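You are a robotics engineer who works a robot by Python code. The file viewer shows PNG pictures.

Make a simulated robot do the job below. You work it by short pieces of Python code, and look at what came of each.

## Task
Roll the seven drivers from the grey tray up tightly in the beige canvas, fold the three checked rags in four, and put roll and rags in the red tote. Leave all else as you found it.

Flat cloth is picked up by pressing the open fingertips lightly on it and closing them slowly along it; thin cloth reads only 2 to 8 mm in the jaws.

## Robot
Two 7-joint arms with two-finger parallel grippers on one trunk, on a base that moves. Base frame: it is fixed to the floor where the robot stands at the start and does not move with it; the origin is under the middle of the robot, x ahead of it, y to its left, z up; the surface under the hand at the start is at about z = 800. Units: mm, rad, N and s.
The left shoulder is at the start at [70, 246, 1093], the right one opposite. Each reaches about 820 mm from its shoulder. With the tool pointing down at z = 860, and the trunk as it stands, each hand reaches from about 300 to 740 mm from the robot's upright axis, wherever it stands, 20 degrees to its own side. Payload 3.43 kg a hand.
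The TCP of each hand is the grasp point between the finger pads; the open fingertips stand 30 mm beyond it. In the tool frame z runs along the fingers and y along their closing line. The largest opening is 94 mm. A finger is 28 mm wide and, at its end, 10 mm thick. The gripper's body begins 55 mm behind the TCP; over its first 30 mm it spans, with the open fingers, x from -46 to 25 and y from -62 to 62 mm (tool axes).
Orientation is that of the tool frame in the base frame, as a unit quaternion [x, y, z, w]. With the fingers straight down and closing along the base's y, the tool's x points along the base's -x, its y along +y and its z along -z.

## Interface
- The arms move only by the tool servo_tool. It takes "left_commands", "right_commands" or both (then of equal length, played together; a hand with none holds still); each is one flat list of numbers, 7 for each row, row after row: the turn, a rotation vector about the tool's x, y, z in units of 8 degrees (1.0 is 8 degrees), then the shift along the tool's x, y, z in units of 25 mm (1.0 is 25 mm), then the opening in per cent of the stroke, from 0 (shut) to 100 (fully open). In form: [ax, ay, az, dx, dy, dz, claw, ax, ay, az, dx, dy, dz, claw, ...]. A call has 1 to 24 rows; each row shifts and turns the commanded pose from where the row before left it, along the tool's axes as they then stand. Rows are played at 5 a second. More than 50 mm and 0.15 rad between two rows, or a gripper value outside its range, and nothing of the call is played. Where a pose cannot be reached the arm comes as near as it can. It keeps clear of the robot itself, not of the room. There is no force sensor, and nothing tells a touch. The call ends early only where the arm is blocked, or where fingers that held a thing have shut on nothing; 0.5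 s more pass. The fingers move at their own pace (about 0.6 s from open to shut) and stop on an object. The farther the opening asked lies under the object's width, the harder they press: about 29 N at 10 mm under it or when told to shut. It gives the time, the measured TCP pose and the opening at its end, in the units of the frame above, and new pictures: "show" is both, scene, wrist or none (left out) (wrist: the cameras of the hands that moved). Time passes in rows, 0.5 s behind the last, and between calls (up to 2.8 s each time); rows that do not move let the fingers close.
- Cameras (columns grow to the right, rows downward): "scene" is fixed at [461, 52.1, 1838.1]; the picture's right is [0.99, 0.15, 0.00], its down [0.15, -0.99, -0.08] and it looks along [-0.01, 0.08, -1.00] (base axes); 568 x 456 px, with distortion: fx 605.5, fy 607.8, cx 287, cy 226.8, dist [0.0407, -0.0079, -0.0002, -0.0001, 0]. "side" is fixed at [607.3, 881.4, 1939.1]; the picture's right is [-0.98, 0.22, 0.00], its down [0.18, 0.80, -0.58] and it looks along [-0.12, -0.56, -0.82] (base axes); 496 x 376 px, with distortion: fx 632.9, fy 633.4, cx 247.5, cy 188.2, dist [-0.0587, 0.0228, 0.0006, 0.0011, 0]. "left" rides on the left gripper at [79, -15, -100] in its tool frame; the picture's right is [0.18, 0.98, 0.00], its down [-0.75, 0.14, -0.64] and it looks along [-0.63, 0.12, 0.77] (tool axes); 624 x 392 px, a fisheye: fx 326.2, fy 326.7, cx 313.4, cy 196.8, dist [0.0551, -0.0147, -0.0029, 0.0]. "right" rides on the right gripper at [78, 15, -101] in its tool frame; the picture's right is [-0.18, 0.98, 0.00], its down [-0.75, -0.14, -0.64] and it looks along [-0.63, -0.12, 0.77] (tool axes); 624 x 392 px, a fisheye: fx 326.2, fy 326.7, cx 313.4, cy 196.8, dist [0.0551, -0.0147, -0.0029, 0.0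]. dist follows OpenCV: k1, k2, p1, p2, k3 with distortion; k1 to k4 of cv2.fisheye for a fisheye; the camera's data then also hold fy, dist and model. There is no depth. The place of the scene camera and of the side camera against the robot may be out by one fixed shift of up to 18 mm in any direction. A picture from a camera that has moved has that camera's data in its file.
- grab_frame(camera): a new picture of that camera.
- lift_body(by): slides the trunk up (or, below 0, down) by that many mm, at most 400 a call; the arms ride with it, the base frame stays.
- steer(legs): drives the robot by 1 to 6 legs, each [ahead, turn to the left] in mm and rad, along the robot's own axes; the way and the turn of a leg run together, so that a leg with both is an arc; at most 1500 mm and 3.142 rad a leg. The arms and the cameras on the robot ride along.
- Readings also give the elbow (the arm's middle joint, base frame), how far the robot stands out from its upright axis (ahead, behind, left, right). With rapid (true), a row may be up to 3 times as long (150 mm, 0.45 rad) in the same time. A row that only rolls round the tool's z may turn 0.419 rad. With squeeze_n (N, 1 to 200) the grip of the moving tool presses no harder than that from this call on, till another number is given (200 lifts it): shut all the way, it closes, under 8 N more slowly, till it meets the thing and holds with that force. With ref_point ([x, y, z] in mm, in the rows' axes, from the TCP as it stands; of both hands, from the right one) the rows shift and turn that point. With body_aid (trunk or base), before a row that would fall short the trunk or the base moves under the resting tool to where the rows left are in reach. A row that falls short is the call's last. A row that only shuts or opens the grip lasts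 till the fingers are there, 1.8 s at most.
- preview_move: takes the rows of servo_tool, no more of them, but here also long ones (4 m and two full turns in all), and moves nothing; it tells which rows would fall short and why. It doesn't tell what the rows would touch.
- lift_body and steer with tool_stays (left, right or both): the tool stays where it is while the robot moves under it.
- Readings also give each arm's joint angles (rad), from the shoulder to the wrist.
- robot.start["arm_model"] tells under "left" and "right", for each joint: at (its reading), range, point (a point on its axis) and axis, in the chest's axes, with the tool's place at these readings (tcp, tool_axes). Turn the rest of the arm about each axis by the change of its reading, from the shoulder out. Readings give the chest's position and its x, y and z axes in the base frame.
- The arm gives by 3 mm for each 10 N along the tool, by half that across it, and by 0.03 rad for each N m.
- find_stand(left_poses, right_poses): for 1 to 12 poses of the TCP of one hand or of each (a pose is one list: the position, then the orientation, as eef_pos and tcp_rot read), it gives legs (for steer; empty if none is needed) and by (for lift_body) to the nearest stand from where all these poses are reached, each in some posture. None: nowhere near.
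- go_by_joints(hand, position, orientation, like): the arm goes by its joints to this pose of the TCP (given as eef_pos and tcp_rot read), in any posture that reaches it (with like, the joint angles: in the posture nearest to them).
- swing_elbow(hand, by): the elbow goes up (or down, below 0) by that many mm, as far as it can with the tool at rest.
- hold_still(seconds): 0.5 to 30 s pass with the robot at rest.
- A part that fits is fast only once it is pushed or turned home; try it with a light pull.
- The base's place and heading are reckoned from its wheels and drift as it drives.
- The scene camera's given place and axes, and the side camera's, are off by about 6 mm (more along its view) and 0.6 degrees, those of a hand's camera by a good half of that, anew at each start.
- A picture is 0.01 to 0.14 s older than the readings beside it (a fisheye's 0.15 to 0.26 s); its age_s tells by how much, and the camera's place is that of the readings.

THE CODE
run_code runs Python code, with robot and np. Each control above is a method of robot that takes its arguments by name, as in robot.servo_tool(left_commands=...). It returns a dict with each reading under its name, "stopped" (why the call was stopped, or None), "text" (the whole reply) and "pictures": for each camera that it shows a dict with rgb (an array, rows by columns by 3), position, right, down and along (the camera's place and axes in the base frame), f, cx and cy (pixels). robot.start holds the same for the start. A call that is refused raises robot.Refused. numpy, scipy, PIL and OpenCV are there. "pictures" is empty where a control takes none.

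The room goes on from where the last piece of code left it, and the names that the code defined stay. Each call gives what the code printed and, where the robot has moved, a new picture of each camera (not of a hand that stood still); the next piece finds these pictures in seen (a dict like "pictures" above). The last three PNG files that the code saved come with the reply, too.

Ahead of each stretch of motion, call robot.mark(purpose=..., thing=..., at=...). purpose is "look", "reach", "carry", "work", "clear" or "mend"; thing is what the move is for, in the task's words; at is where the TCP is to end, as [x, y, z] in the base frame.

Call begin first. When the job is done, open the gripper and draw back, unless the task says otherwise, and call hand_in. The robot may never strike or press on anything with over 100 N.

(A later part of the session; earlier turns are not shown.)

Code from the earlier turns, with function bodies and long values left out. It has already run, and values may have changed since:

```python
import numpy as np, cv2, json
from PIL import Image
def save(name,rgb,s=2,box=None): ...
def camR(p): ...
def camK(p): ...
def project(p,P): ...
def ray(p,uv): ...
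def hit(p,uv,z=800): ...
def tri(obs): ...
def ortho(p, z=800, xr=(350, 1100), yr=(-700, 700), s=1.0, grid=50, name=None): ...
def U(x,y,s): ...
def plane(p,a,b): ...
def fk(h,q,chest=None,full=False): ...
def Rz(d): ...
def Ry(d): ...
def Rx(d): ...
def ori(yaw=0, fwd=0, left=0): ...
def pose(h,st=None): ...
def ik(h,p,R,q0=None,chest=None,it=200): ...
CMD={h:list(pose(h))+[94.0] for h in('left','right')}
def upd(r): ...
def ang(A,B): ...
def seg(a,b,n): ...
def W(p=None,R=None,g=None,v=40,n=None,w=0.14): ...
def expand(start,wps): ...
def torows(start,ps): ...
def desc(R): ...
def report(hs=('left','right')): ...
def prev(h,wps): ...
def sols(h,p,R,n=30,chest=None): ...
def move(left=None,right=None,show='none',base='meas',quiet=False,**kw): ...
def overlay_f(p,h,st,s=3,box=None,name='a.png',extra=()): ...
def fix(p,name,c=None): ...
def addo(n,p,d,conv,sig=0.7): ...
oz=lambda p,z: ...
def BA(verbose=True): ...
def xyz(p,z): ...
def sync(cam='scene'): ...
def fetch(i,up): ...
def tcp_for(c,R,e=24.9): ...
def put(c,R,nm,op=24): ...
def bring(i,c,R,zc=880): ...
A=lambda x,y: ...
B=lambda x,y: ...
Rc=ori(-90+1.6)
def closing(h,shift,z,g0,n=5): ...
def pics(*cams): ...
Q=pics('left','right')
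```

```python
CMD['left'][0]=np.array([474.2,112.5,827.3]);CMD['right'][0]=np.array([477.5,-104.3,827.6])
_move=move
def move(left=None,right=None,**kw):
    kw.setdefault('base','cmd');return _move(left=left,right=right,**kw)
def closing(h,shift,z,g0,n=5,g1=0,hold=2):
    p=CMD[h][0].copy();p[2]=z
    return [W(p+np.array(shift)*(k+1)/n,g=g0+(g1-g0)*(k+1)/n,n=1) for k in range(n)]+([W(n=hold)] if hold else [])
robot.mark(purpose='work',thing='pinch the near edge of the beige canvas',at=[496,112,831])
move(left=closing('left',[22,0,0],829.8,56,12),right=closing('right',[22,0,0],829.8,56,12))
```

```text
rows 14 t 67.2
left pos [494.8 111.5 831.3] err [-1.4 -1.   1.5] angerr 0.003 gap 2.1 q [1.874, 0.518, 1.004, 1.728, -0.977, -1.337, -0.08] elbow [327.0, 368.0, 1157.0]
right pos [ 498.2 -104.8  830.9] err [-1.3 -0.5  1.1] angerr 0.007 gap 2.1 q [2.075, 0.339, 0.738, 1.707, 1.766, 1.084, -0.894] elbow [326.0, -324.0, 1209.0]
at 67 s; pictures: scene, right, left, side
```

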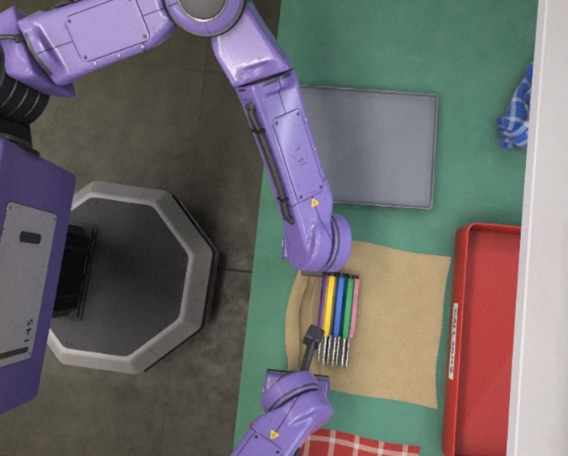

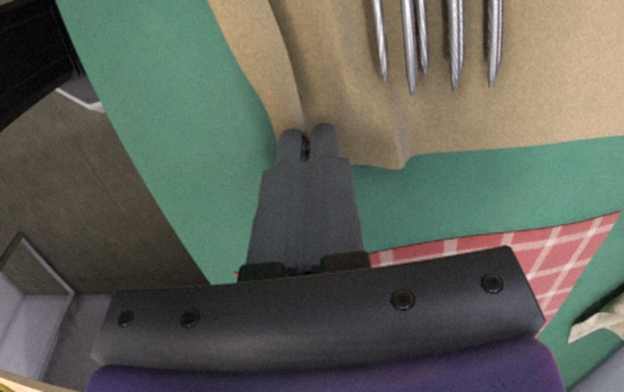

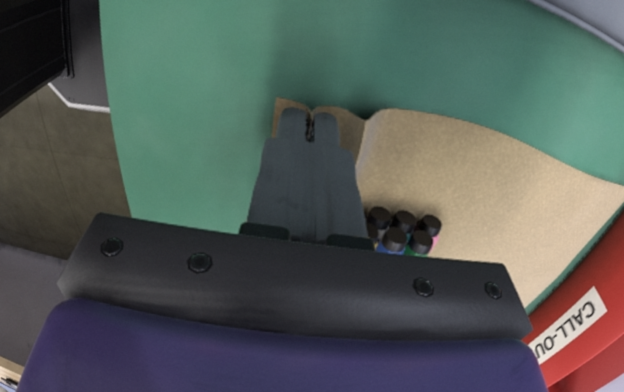

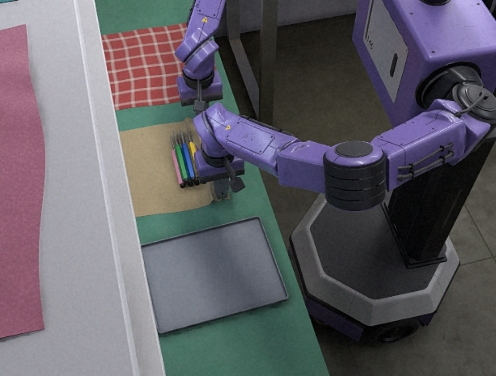

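```python
Q=pics('left','right','scene')
def crop(rgb,box,s):
    x0,y0,x1,y1=box;return cv2.resize(np.ascontiguousarray(rgb[y0:y1,x0:x1]),None,fx=s,fy=s,interpolation=cv2.INTER_CUBIC)
Image.fromarray(np.hstack([crop(Q['left']['rgb'],(250,70,450,260),3.5),crop(Q['right']['rgb'],(220,0,440,190),3.5)])).save('a.png')
ortho(Q['scene'],z=801,xr=(420,640),yr=(-160,170),s=3,grid=20,name='c.png');
```

```text
at 67 s; pictures: a.png, c.png
```

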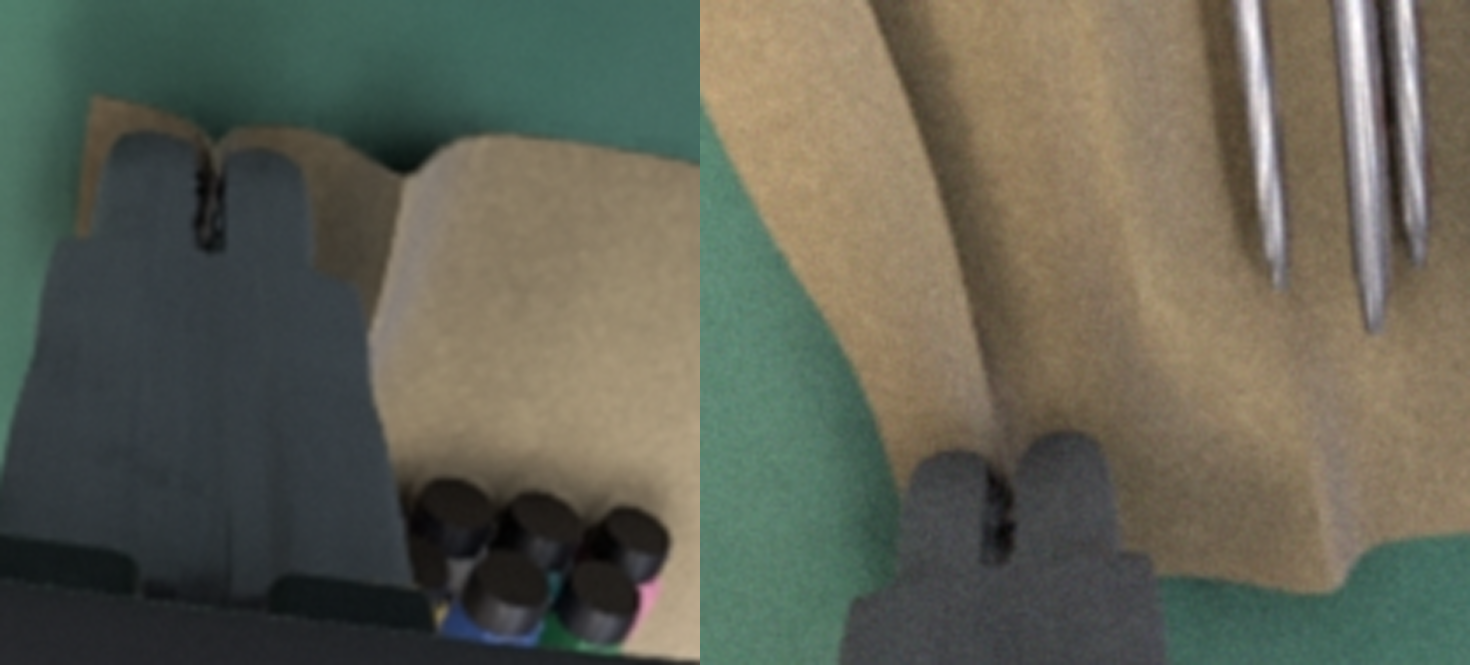

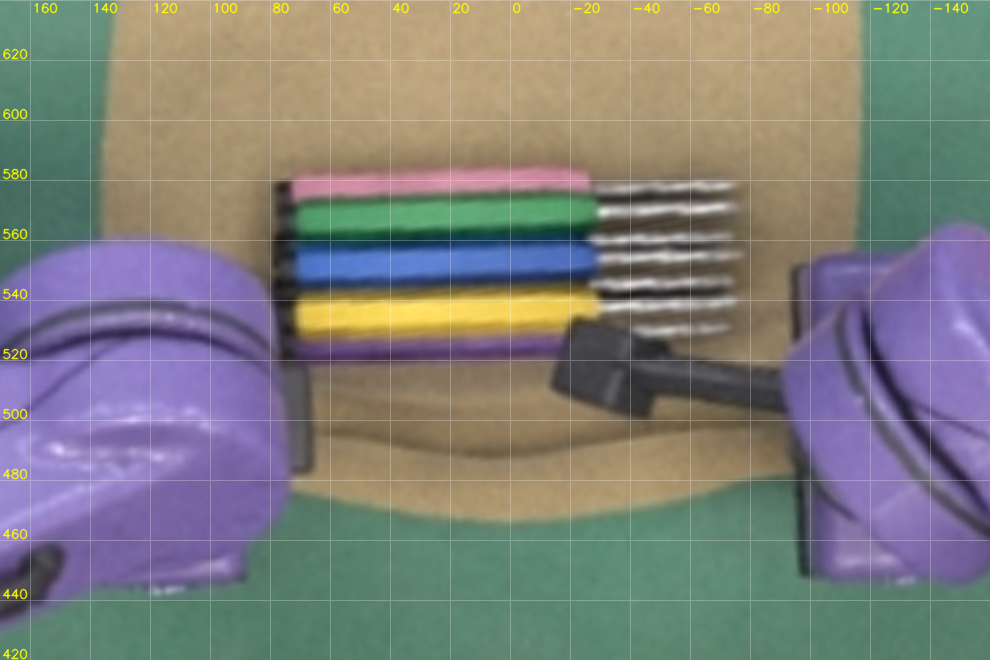

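```python
yL,yR=113,-106
def both(path,R=None):
    return dict(left=[W([x-2,yL,z],None if t is None else Rz(1.6)@ori(-90,t),g,n=n) for x,z,t,g,n in path],right=[W([x+2,yR,z],None if t is None else Rz(1.6)@ori(-90,t),g,n=n) for x,z,t,g,n in path])
robot.mark(purpose='work',thing='fold the near flap of the canvas over the drivers',at=[545,113,884])
move(**both([(497,842,None,None,1),(499,858,None,None,1),(505,873,None,None,1),(517,883,-4,None,1),(531,886,-9,None,1),(545,883,-14,None,1)]))
```

```text
rows 6 t 69.1
left pos [541.7 112.  884.9] err [-1.3 -1.   1.9] angerr 0.005 gap 1.9 q [1.85, 0.367, 1.065, 1.29, -0.483, -1.731, -0.248] elbow [343.0, 326.0, 1157.0]
right pos [ 546.2 -106.2  883.7] err [-0.8 -0.2  0.7] angerr 0.003 gap 2.1 q [1.997, 0.22, 0.787, 1.251, 1.93, 1.58, -1.412] elbow [340.0, -289.0, 1193.0]
at 69 s; pictures: scene, right, left, side
```

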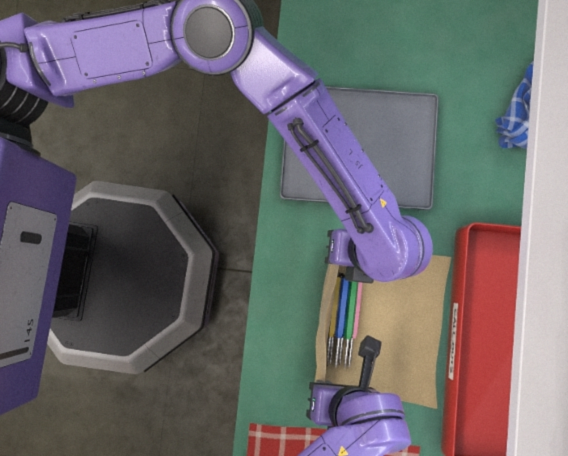

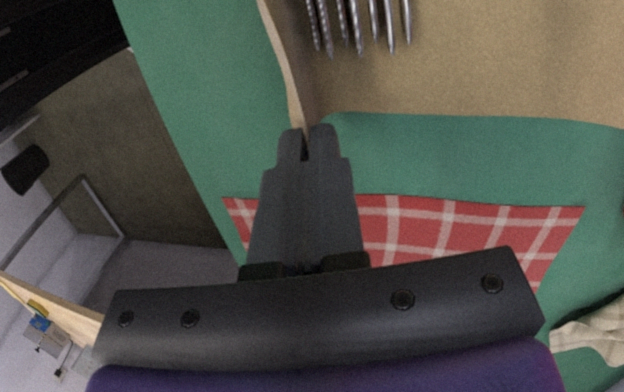

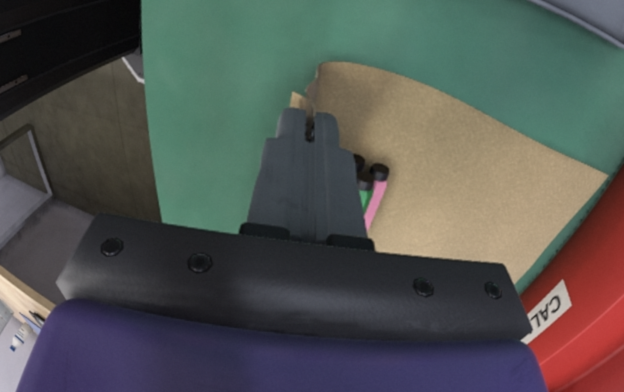

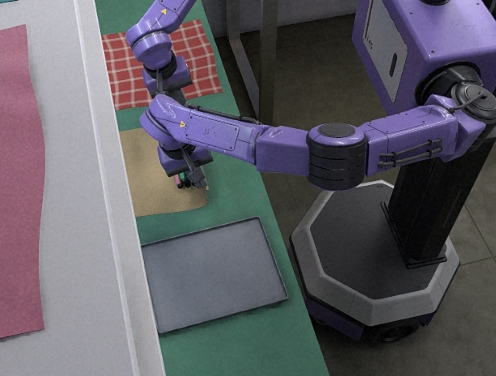

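```python
Q=pics('left','right','scene','side')
Image.fromarray(np.hstack([crop(Q['left']['rgb'],(250,40,450,240),3.5),crop(Q['right']['rgb'],(230,0,440,200),3.5)])).save('a.png')
ortho(Q['scene'],z=815,xr=(460,680),yr=(-160,170),s=3,grid=20,name='c.png');
```

```text
at 69 s; pictures: a.png, c.png
```

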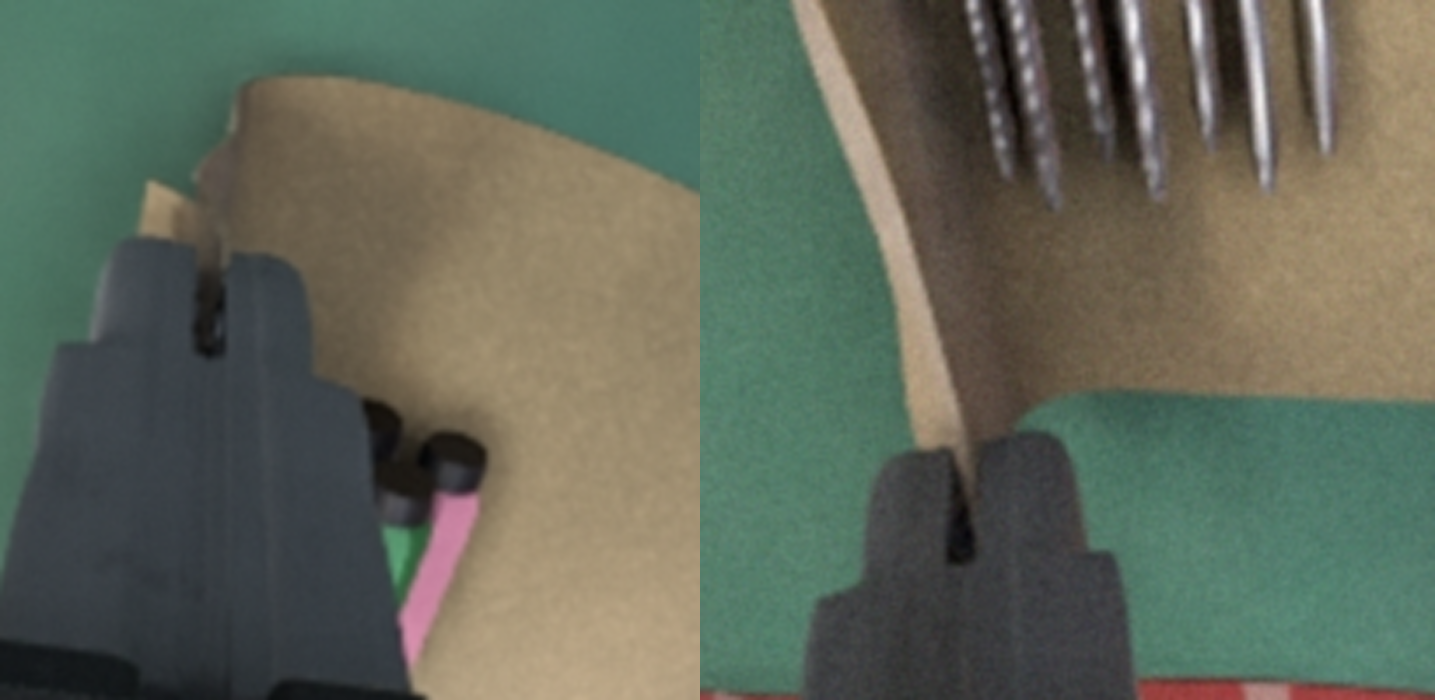

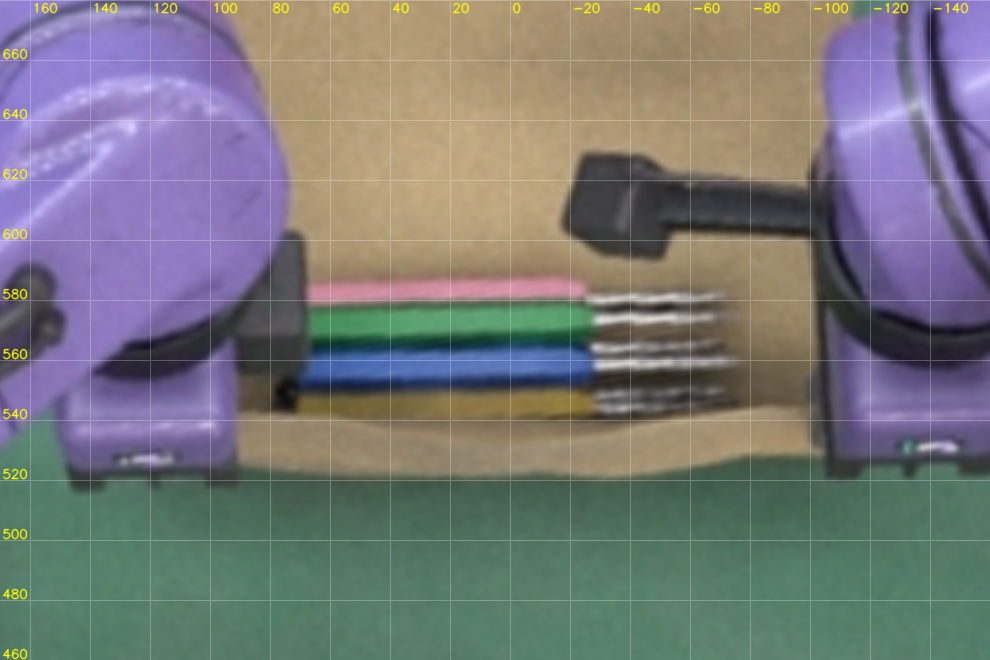

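```python
print(prev('left',[W([586,113,864],Rz(1.6)@ori(-90,-17)),W([615,113,860],Rz(1.6)@ori(-90,0))]))
robot.mark(purpose='work',thing='fold the near flap of the canvas over the drivers',at=[586,113,866])
move(**both([(558,881,-16,None,1),(570,877,-17,None,1),(580,871,-17,None,1),(587,865,-16,None,1)]))
Q=pics('left','right','scene','side')
Image.fromarray(np.hstack([crop(Q['left']['rgb'],(200,20,420,240),3.2),crop(Q['right']['rgb'],(200,0,420,220),3.2)])).save('a.png')
ortho(Q['scene'],z=825,xr=(480,680),yr=(-160,170),s=3,grid=20,name='c.png');
```

```text
every row is in reach
rows 4 t 70.7
left pos [583.9 112.2 866.5] err [-1.1 -0.8  1.5] angerr 0.004 gap 1.9 q [1.74, 0.215, 1.059, 0.946, -0.398, -1.84, -0.356] elbow [357.0, 283.0, 1128.0]
right pos [ 588.6 -106.6  865.6] err [-0.4 -0.6  0.6] angerr 0.004 gap 2.1 q [1.841, 0.086, 0.763, 0.888, 1.923, 1.737, -1.625] elbow [355.0, -251.0, 1151.0]
at 71 s; pictures: scene, right, left, side, a.png, c.png
```

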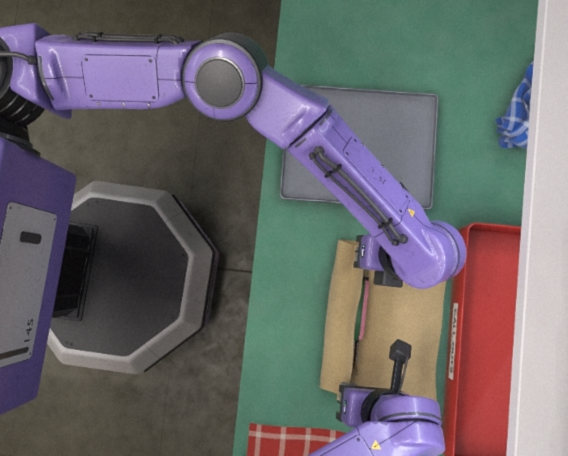

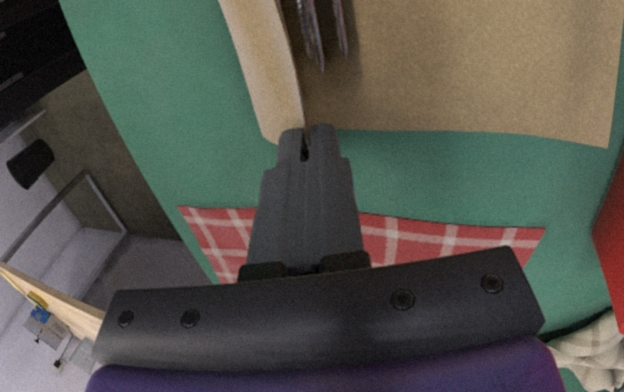

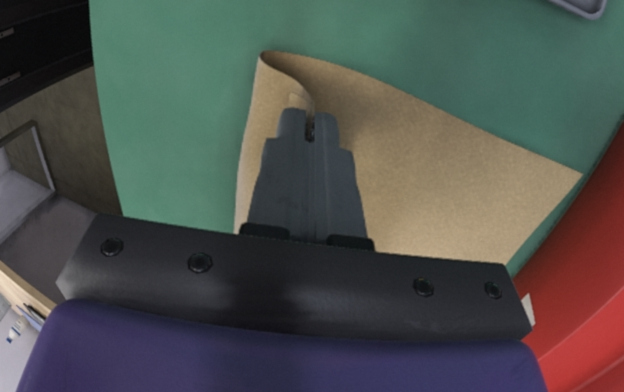

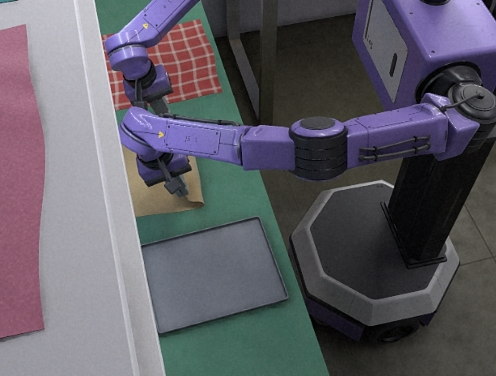

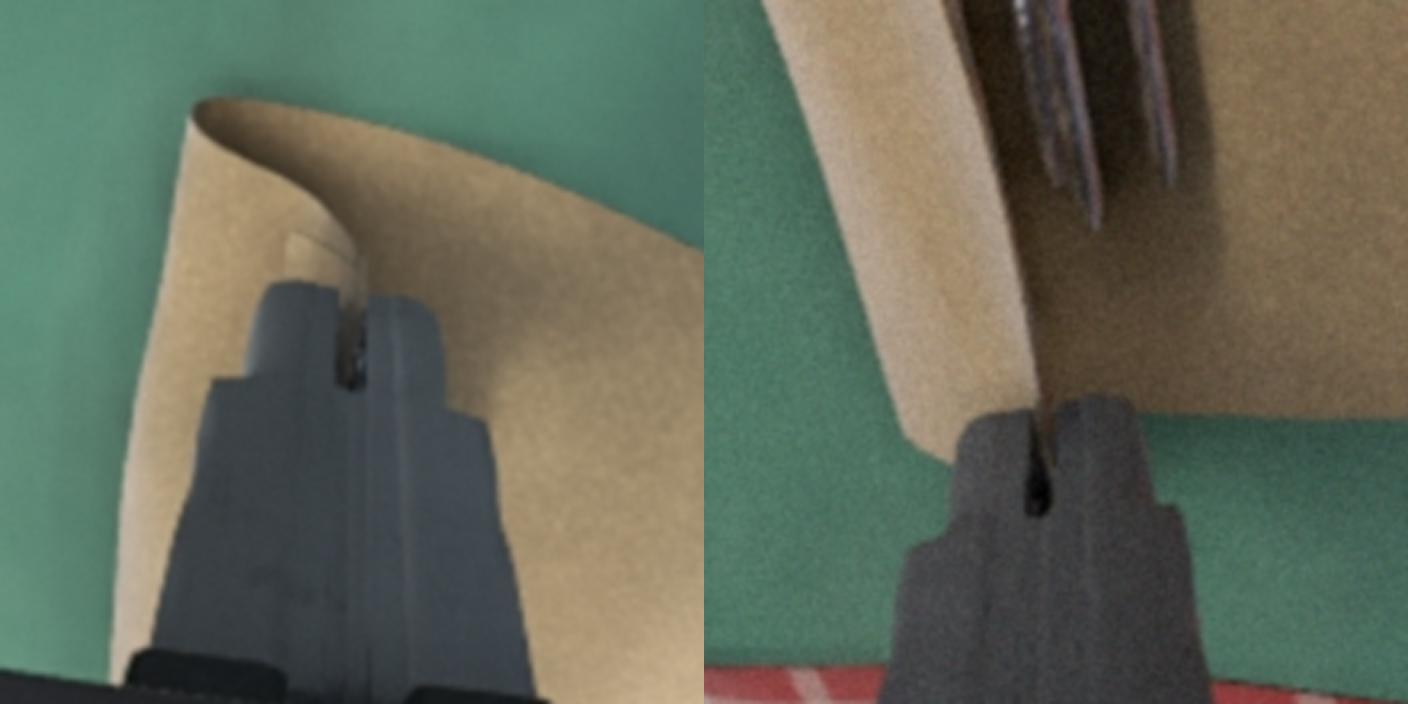

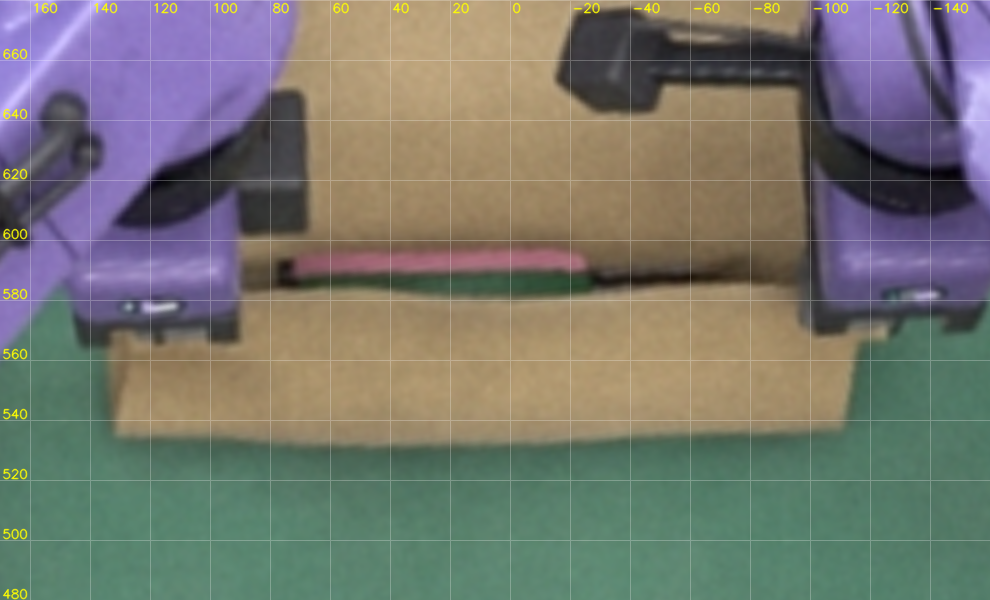

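```python
robot.mark(purpose='clear',thing='near flap of the canvas',at=[625,113,880])
move(**both([(595,864,-11,22,1),(606,864,-5,40,1),(622,868,2,50,1),(634,885,8,56,1)]))
Q=pics('left','right','scene','side')
Image.fromarray(np.hstack([crop(Q['left']['rgb'],(130,0,400,240),2.6),crop(Q['right']['rgb'],(130,0,400,240),2.6)])).save('a.png')
ortho(Q['scene'],z=825,xr=(480,760),yr=(-160,170),s=3,grid=20,name='c.png');
```

```text
rows 4 t 72.3
left pos [630.7 112.5 887.2] err [-1.3 -0.5  2.2] angerr 0.008 gap 56.3 q [1.857, 0.314, 1.038, 1.196, -0.852, -1.395, -0.367] elbow [346.0, 311.0, 1158.0]
right pos [ 635.7 -106.3  886.3] err [-0.3 -0.3  1.3] angerr 0.005 gap 56.0 q [1.983, 0.182, 0.77, 1.152, 1.854, 1.234, -1.251] elbow [343.0, -278.0, 1188.0]
at 72 s; pictures: scene, right, left, side, a.png, c.png
```

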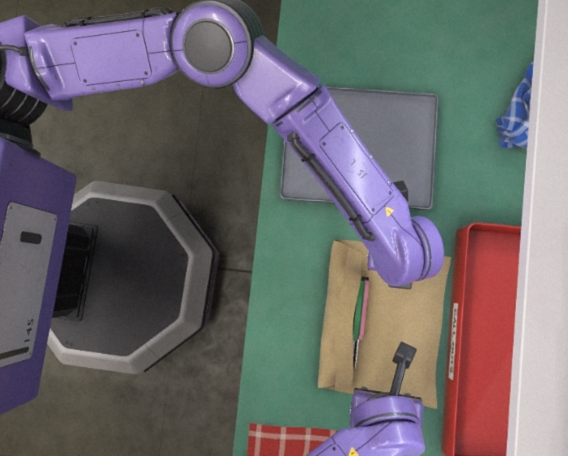

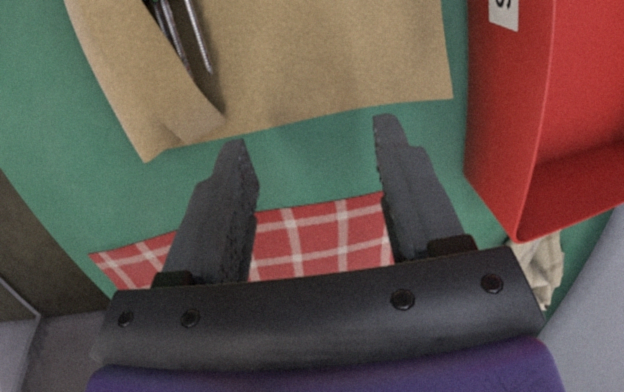

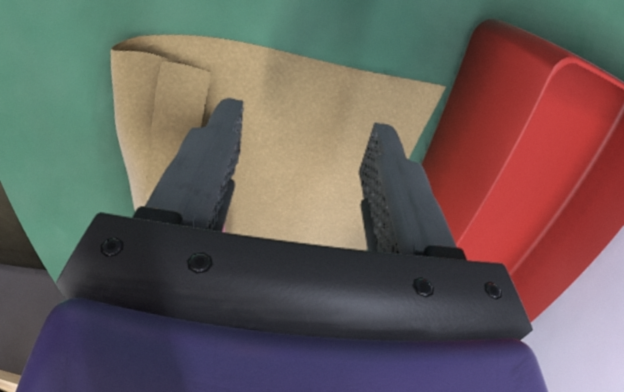

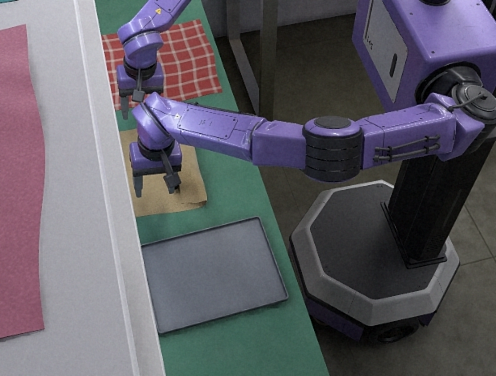

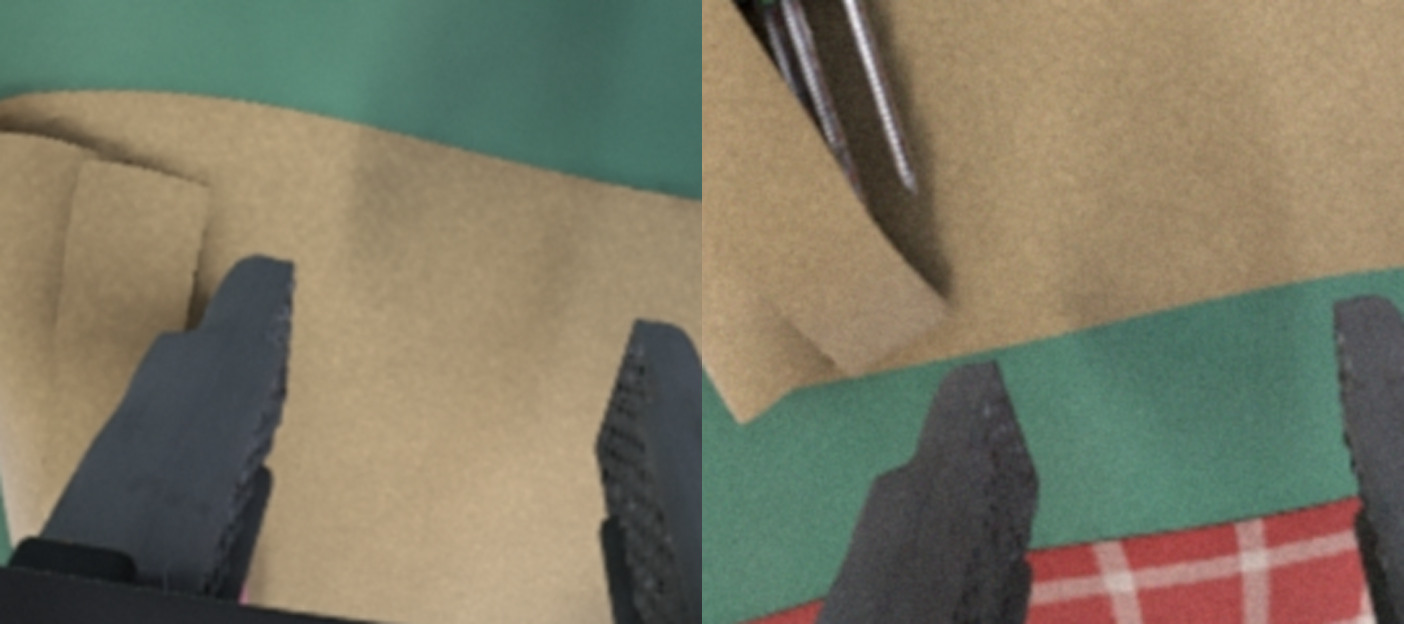

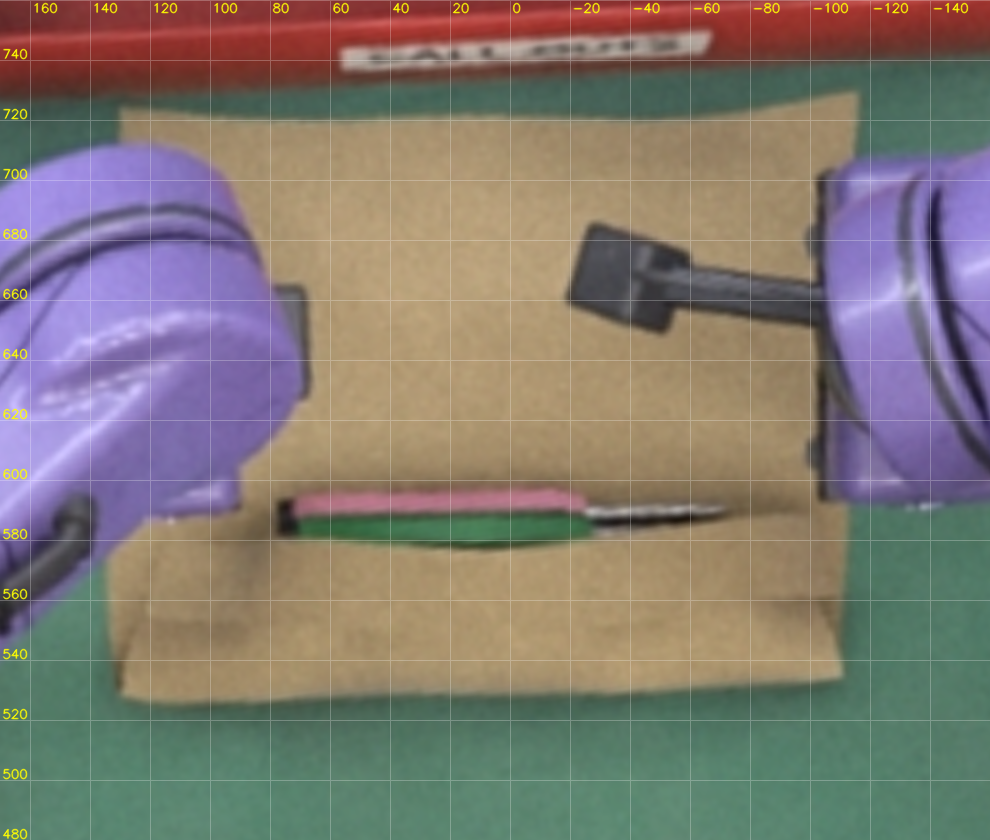

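```python
robot.mark(purpose='work',thing='squeeze the drivers into a tight bundle in the canvas',at=[552,27,833.5])
move(left=[W([590,60,892],Rc,84,n=2),W([564,27,880],n=1),W([564,27,856],n=1),W([564,27,841],n=1),W([564,27,833.5],n=1),W(n=1)],
     right=[W([640,-172,890],Rc,n=2)])
Q=pics('left')
save('a.png',Q['left']['rgb'],2.5,(120,0,520,260))
```

```text
rows 7 t 74.2
left pos [563.4  26.5 834.8] err [-0.6 -0.5  1.3] angerr 0.006 gap 83.8 q [1.784, 0.154, 1.035, 1.236, -0.787, -1.398, -0.195] elbow [357.0, 265.0, 1141.0]
right pos [ 639.6 -172.   890.5] err [-0.4  0.   0.5] angerr 0.003 gap 56.0 q [1.948, 0.25, 0.737, 1.021, 1.897, 1.435, -1.538] elbow [344.0, -298.0, 1179.0]
at 74 s; pictures: scene, right, left, side, a.png
```

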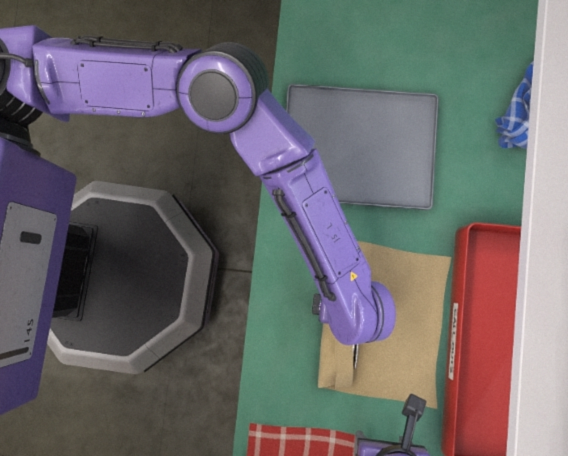

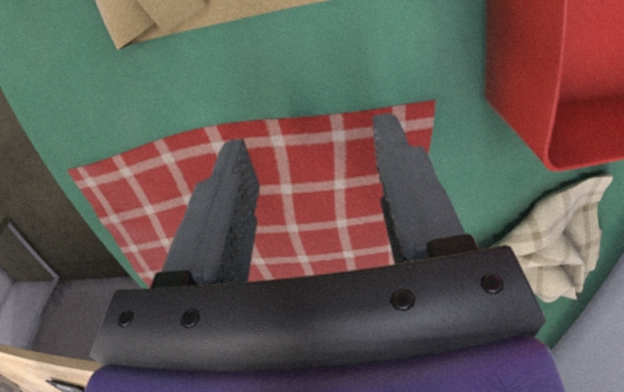

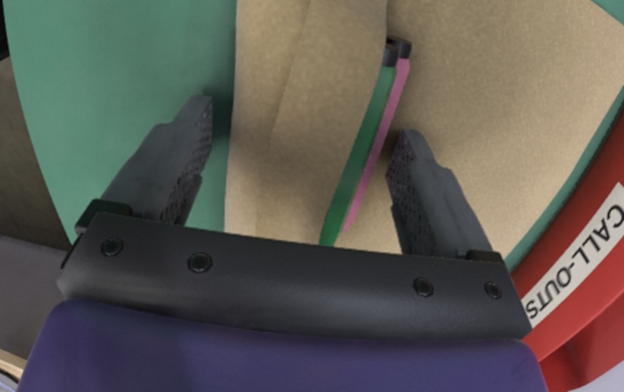

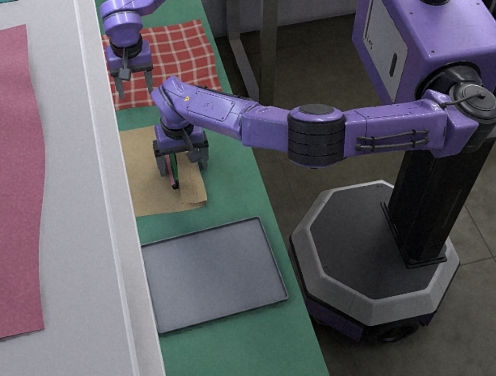

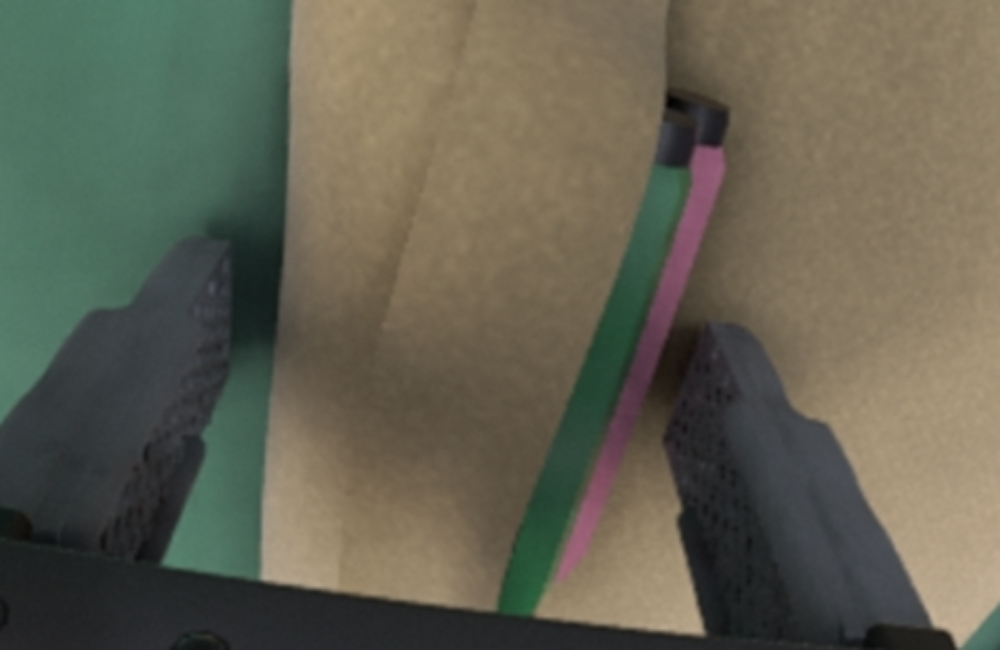

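```python
move(left=[W([564,27,833],g=74,n=1),W([564,27,833],g=67,n=1),W([562,27,833],g=62,n=1),W([560,27,833.3],g=57,n=1),W([558,27,833.6],g=52,n=1),W([556,27,834],g=48,n=1),W([554.5,27,834],g=44,n=1),W(n=2)])
Q=pics('left')
save('a.png',Q['left']['rgb'],2.5,(120,0,520,260))
```

```text
rows 9 t 76.6
left pos [555.3  26.6 837.8] err [ 0.8 -0.4  3.8] angerr 0.010 gap 54.9 q [1.81, 0.169, 1.025, 1.292, -0.796, -1.381, -0.169] elbow [355.0, 270.0, 1147.0]
at 77 s; pictures: scene, left, side, a.png
```

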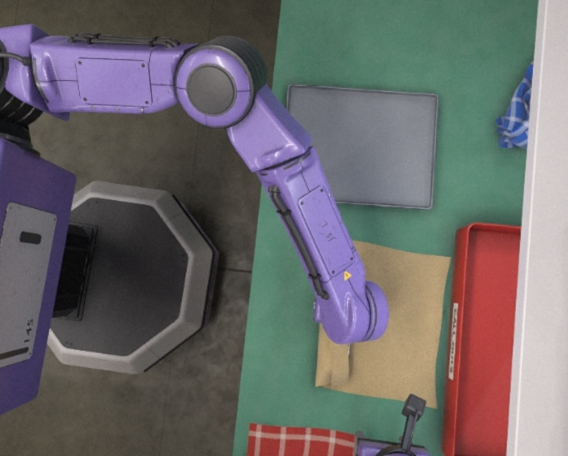

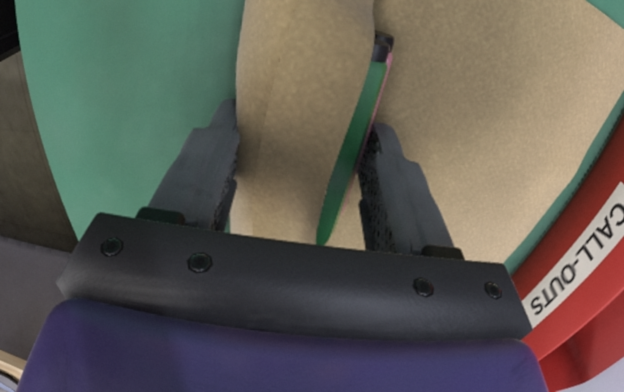

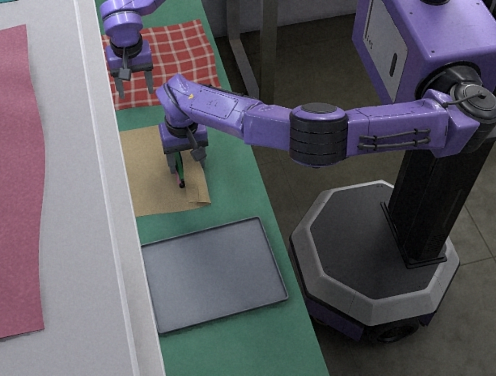

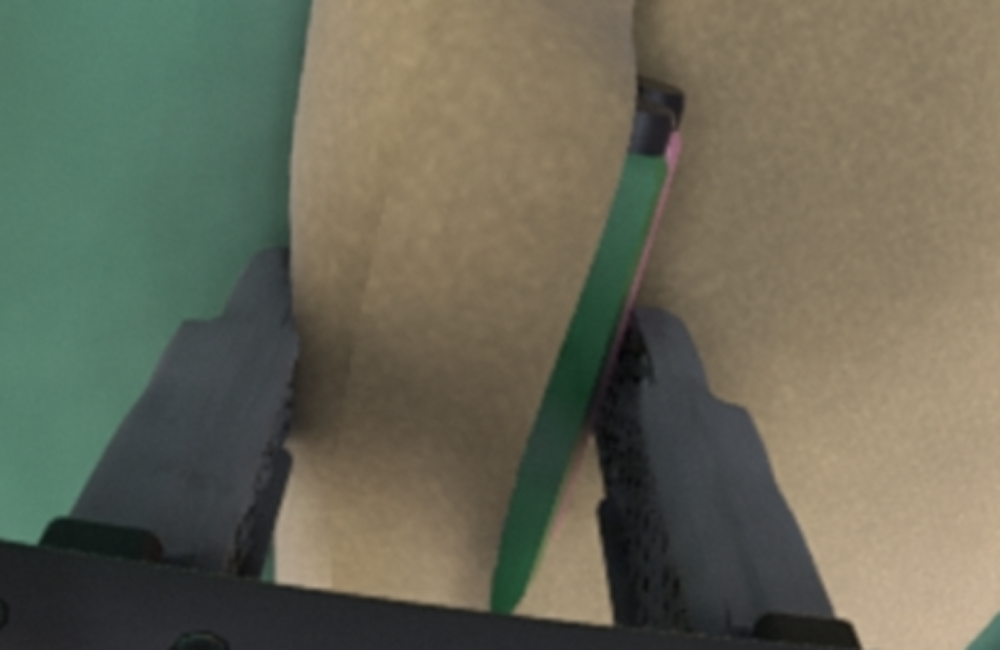

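```python
robot.mark(purpose='work',thing='draw the bundle and canvas clear of the tote',at=[505,26,836])
move(left=[W([549,27,835],g=50,n=1),W([538,26.7,835],n=1),W([526,26.3,835],n=1),W([514,26,835],n=1),W([505,25.7,835],n=1),W(n=1)])
Q=pics('left','scene')
save('a.png',Q['left']['rgb'],2.5,(120,0,520,260))
ortho(Q['scene'],z=801,xr=(420,760),yr=(-160,170),s=2.5,grid=20,name='c.png');
```

```text
rows 6 t 79.2
left pos [507.3  25.1 838. ] err [ 2.3 -0.6  3. ] angerr 0.014 gap 55.4 q [1.887, 0.232, 1.0, 1.534, -0.859, -1.306, -0.04] elbow [348.0, 288.0, 1167.0]
at 80 s; pictures: scene, left, side, a.png, c.png
```

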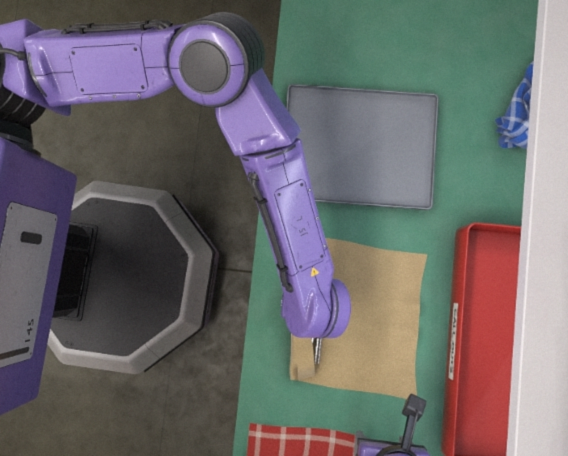

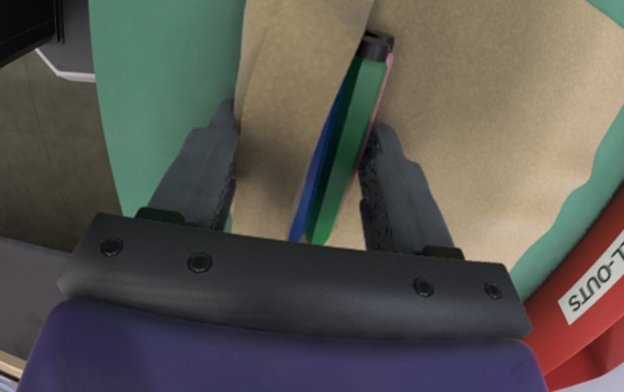

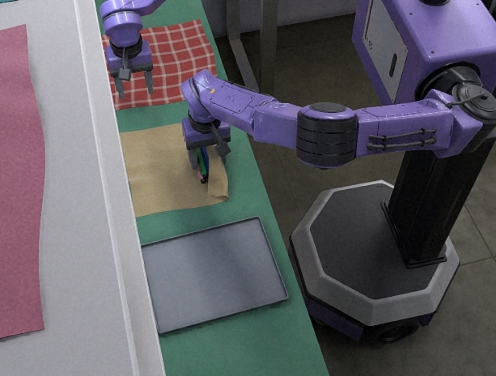

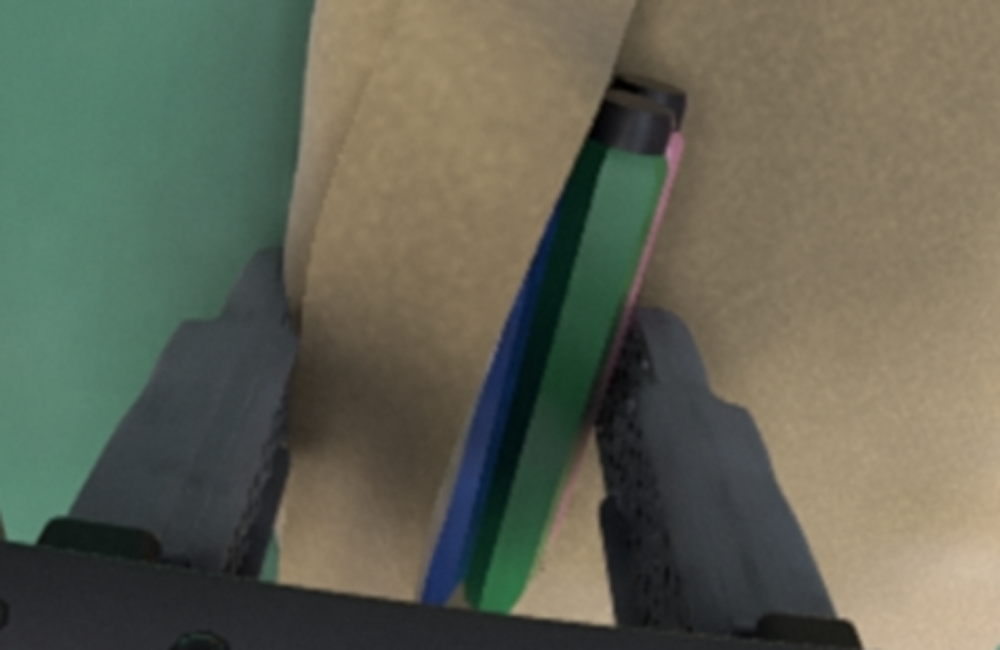

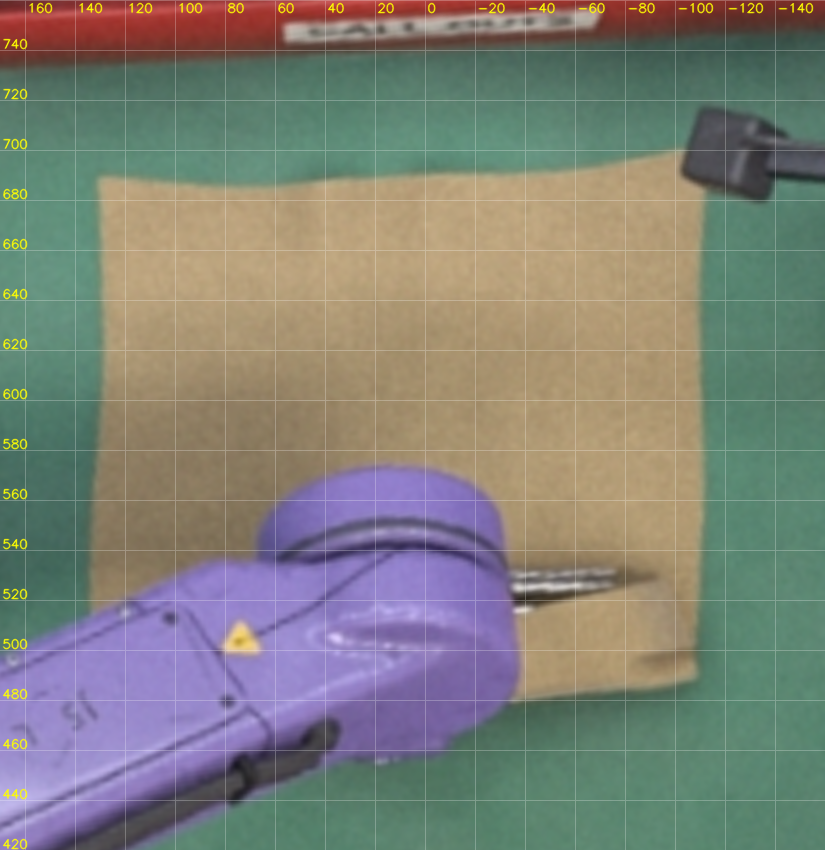

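```python
print(prev('right',[W([663,-97,860],Rc),W([663,-97,830])]))
print(prev('left',[W([507,26,890],Rc),W([652,113,860]),W([652,113,830])]))
robot.mark(purpose='clear',thing='bundle of drivers in the canvas',at=[540,60,900])
move(left=[W([506,25.7,836],g=62,n=1),W([506,25.7,838],g=72,n=1),W([506,26,860],g=76,n=1),W([510,30,886],n=1),W([545,58,898],g=66,n=1)])
Q=pics('left','scene','side')
save('a.png',Q['left']['rgb'],2.5,(120,0,520,260))
ortho(Q['side'],z=825,xr=(420,700),yr=(-160,170),s=2.5,grid=20,name='c.png');
```

```text
every row is in reach
every row is in reach
rows 5 t 83.8
left pos [544.1  58.2 899.7] err [-0.9  0.2  1.7] angerr 0.009 gap 66.2 q [1.955, 0.302, 1.045, 1.445, -0.717, -1.47, -0.14] elbow [339.0, 308.0, 1186.0]
at 84 s; pictures: scene, left, side, a.png, c.png
```

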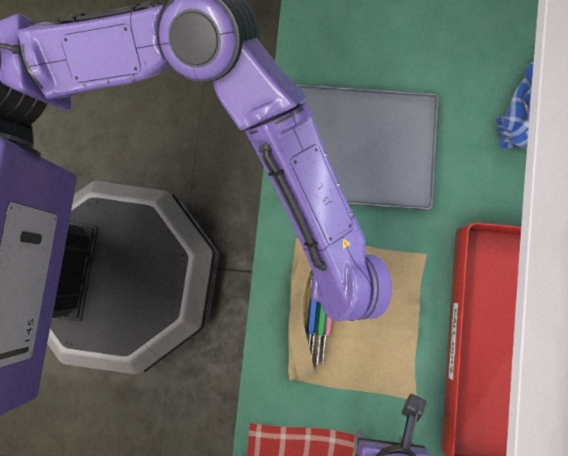

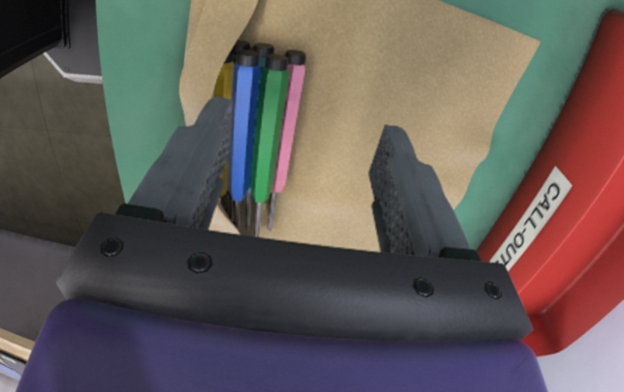

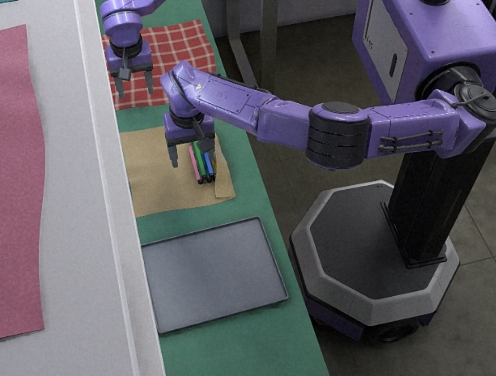

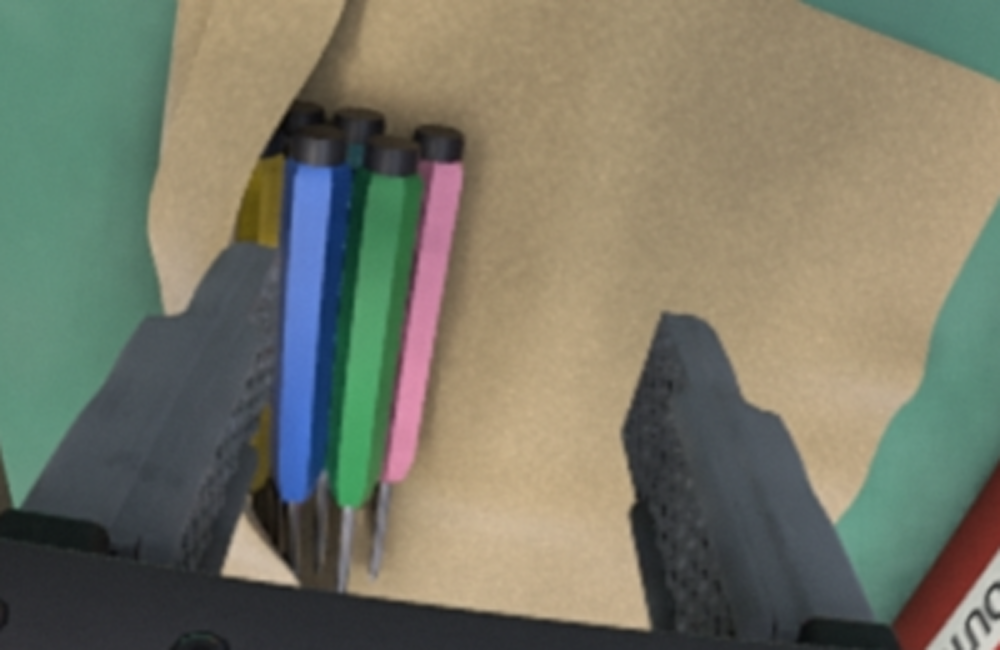

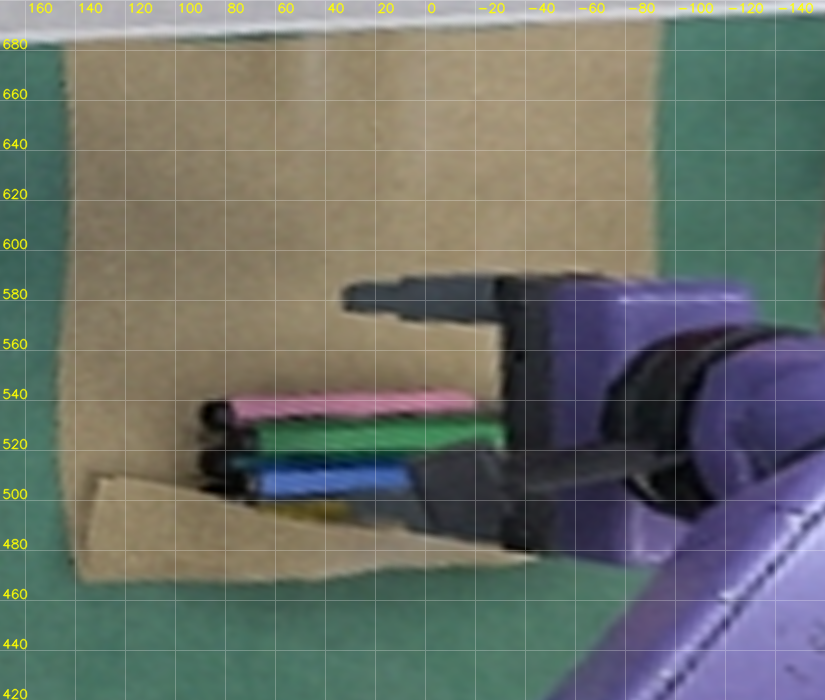

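```python
def avg(cam,n=4):
    ps=[robot.grab_frame(camera=cam)['pictures'][cam] for _ in range(n)]
    p=fix(ps[-1],cam);p['rgb']=np.mean([q['rgb'].astype(float) for q in ps],0).round().astype(np.uint8);return p
def enh(im,g=1.8):
    f=im.astype(float);m=cv2.GaussianBlur(f,(0,0),25);return np.clip(m+(f-m)*g,0,255).astype(np.uint8)
Q={c:avg(c) for c in('scene','left','side')}
Image.fromarray(enh(ortho(Q['scene'],z=810,xr=(440,580),yr=(-130,160),s=4.5,grid=20))).save('a.png')
Image.fromarray(enh(ortho(Q['left'],z=810,xr=(440,580),yr=(-60,160),s=4.5,grid=20))).save('b.png')
```

```text
at 84 s; pictures: a.png, b.png
```

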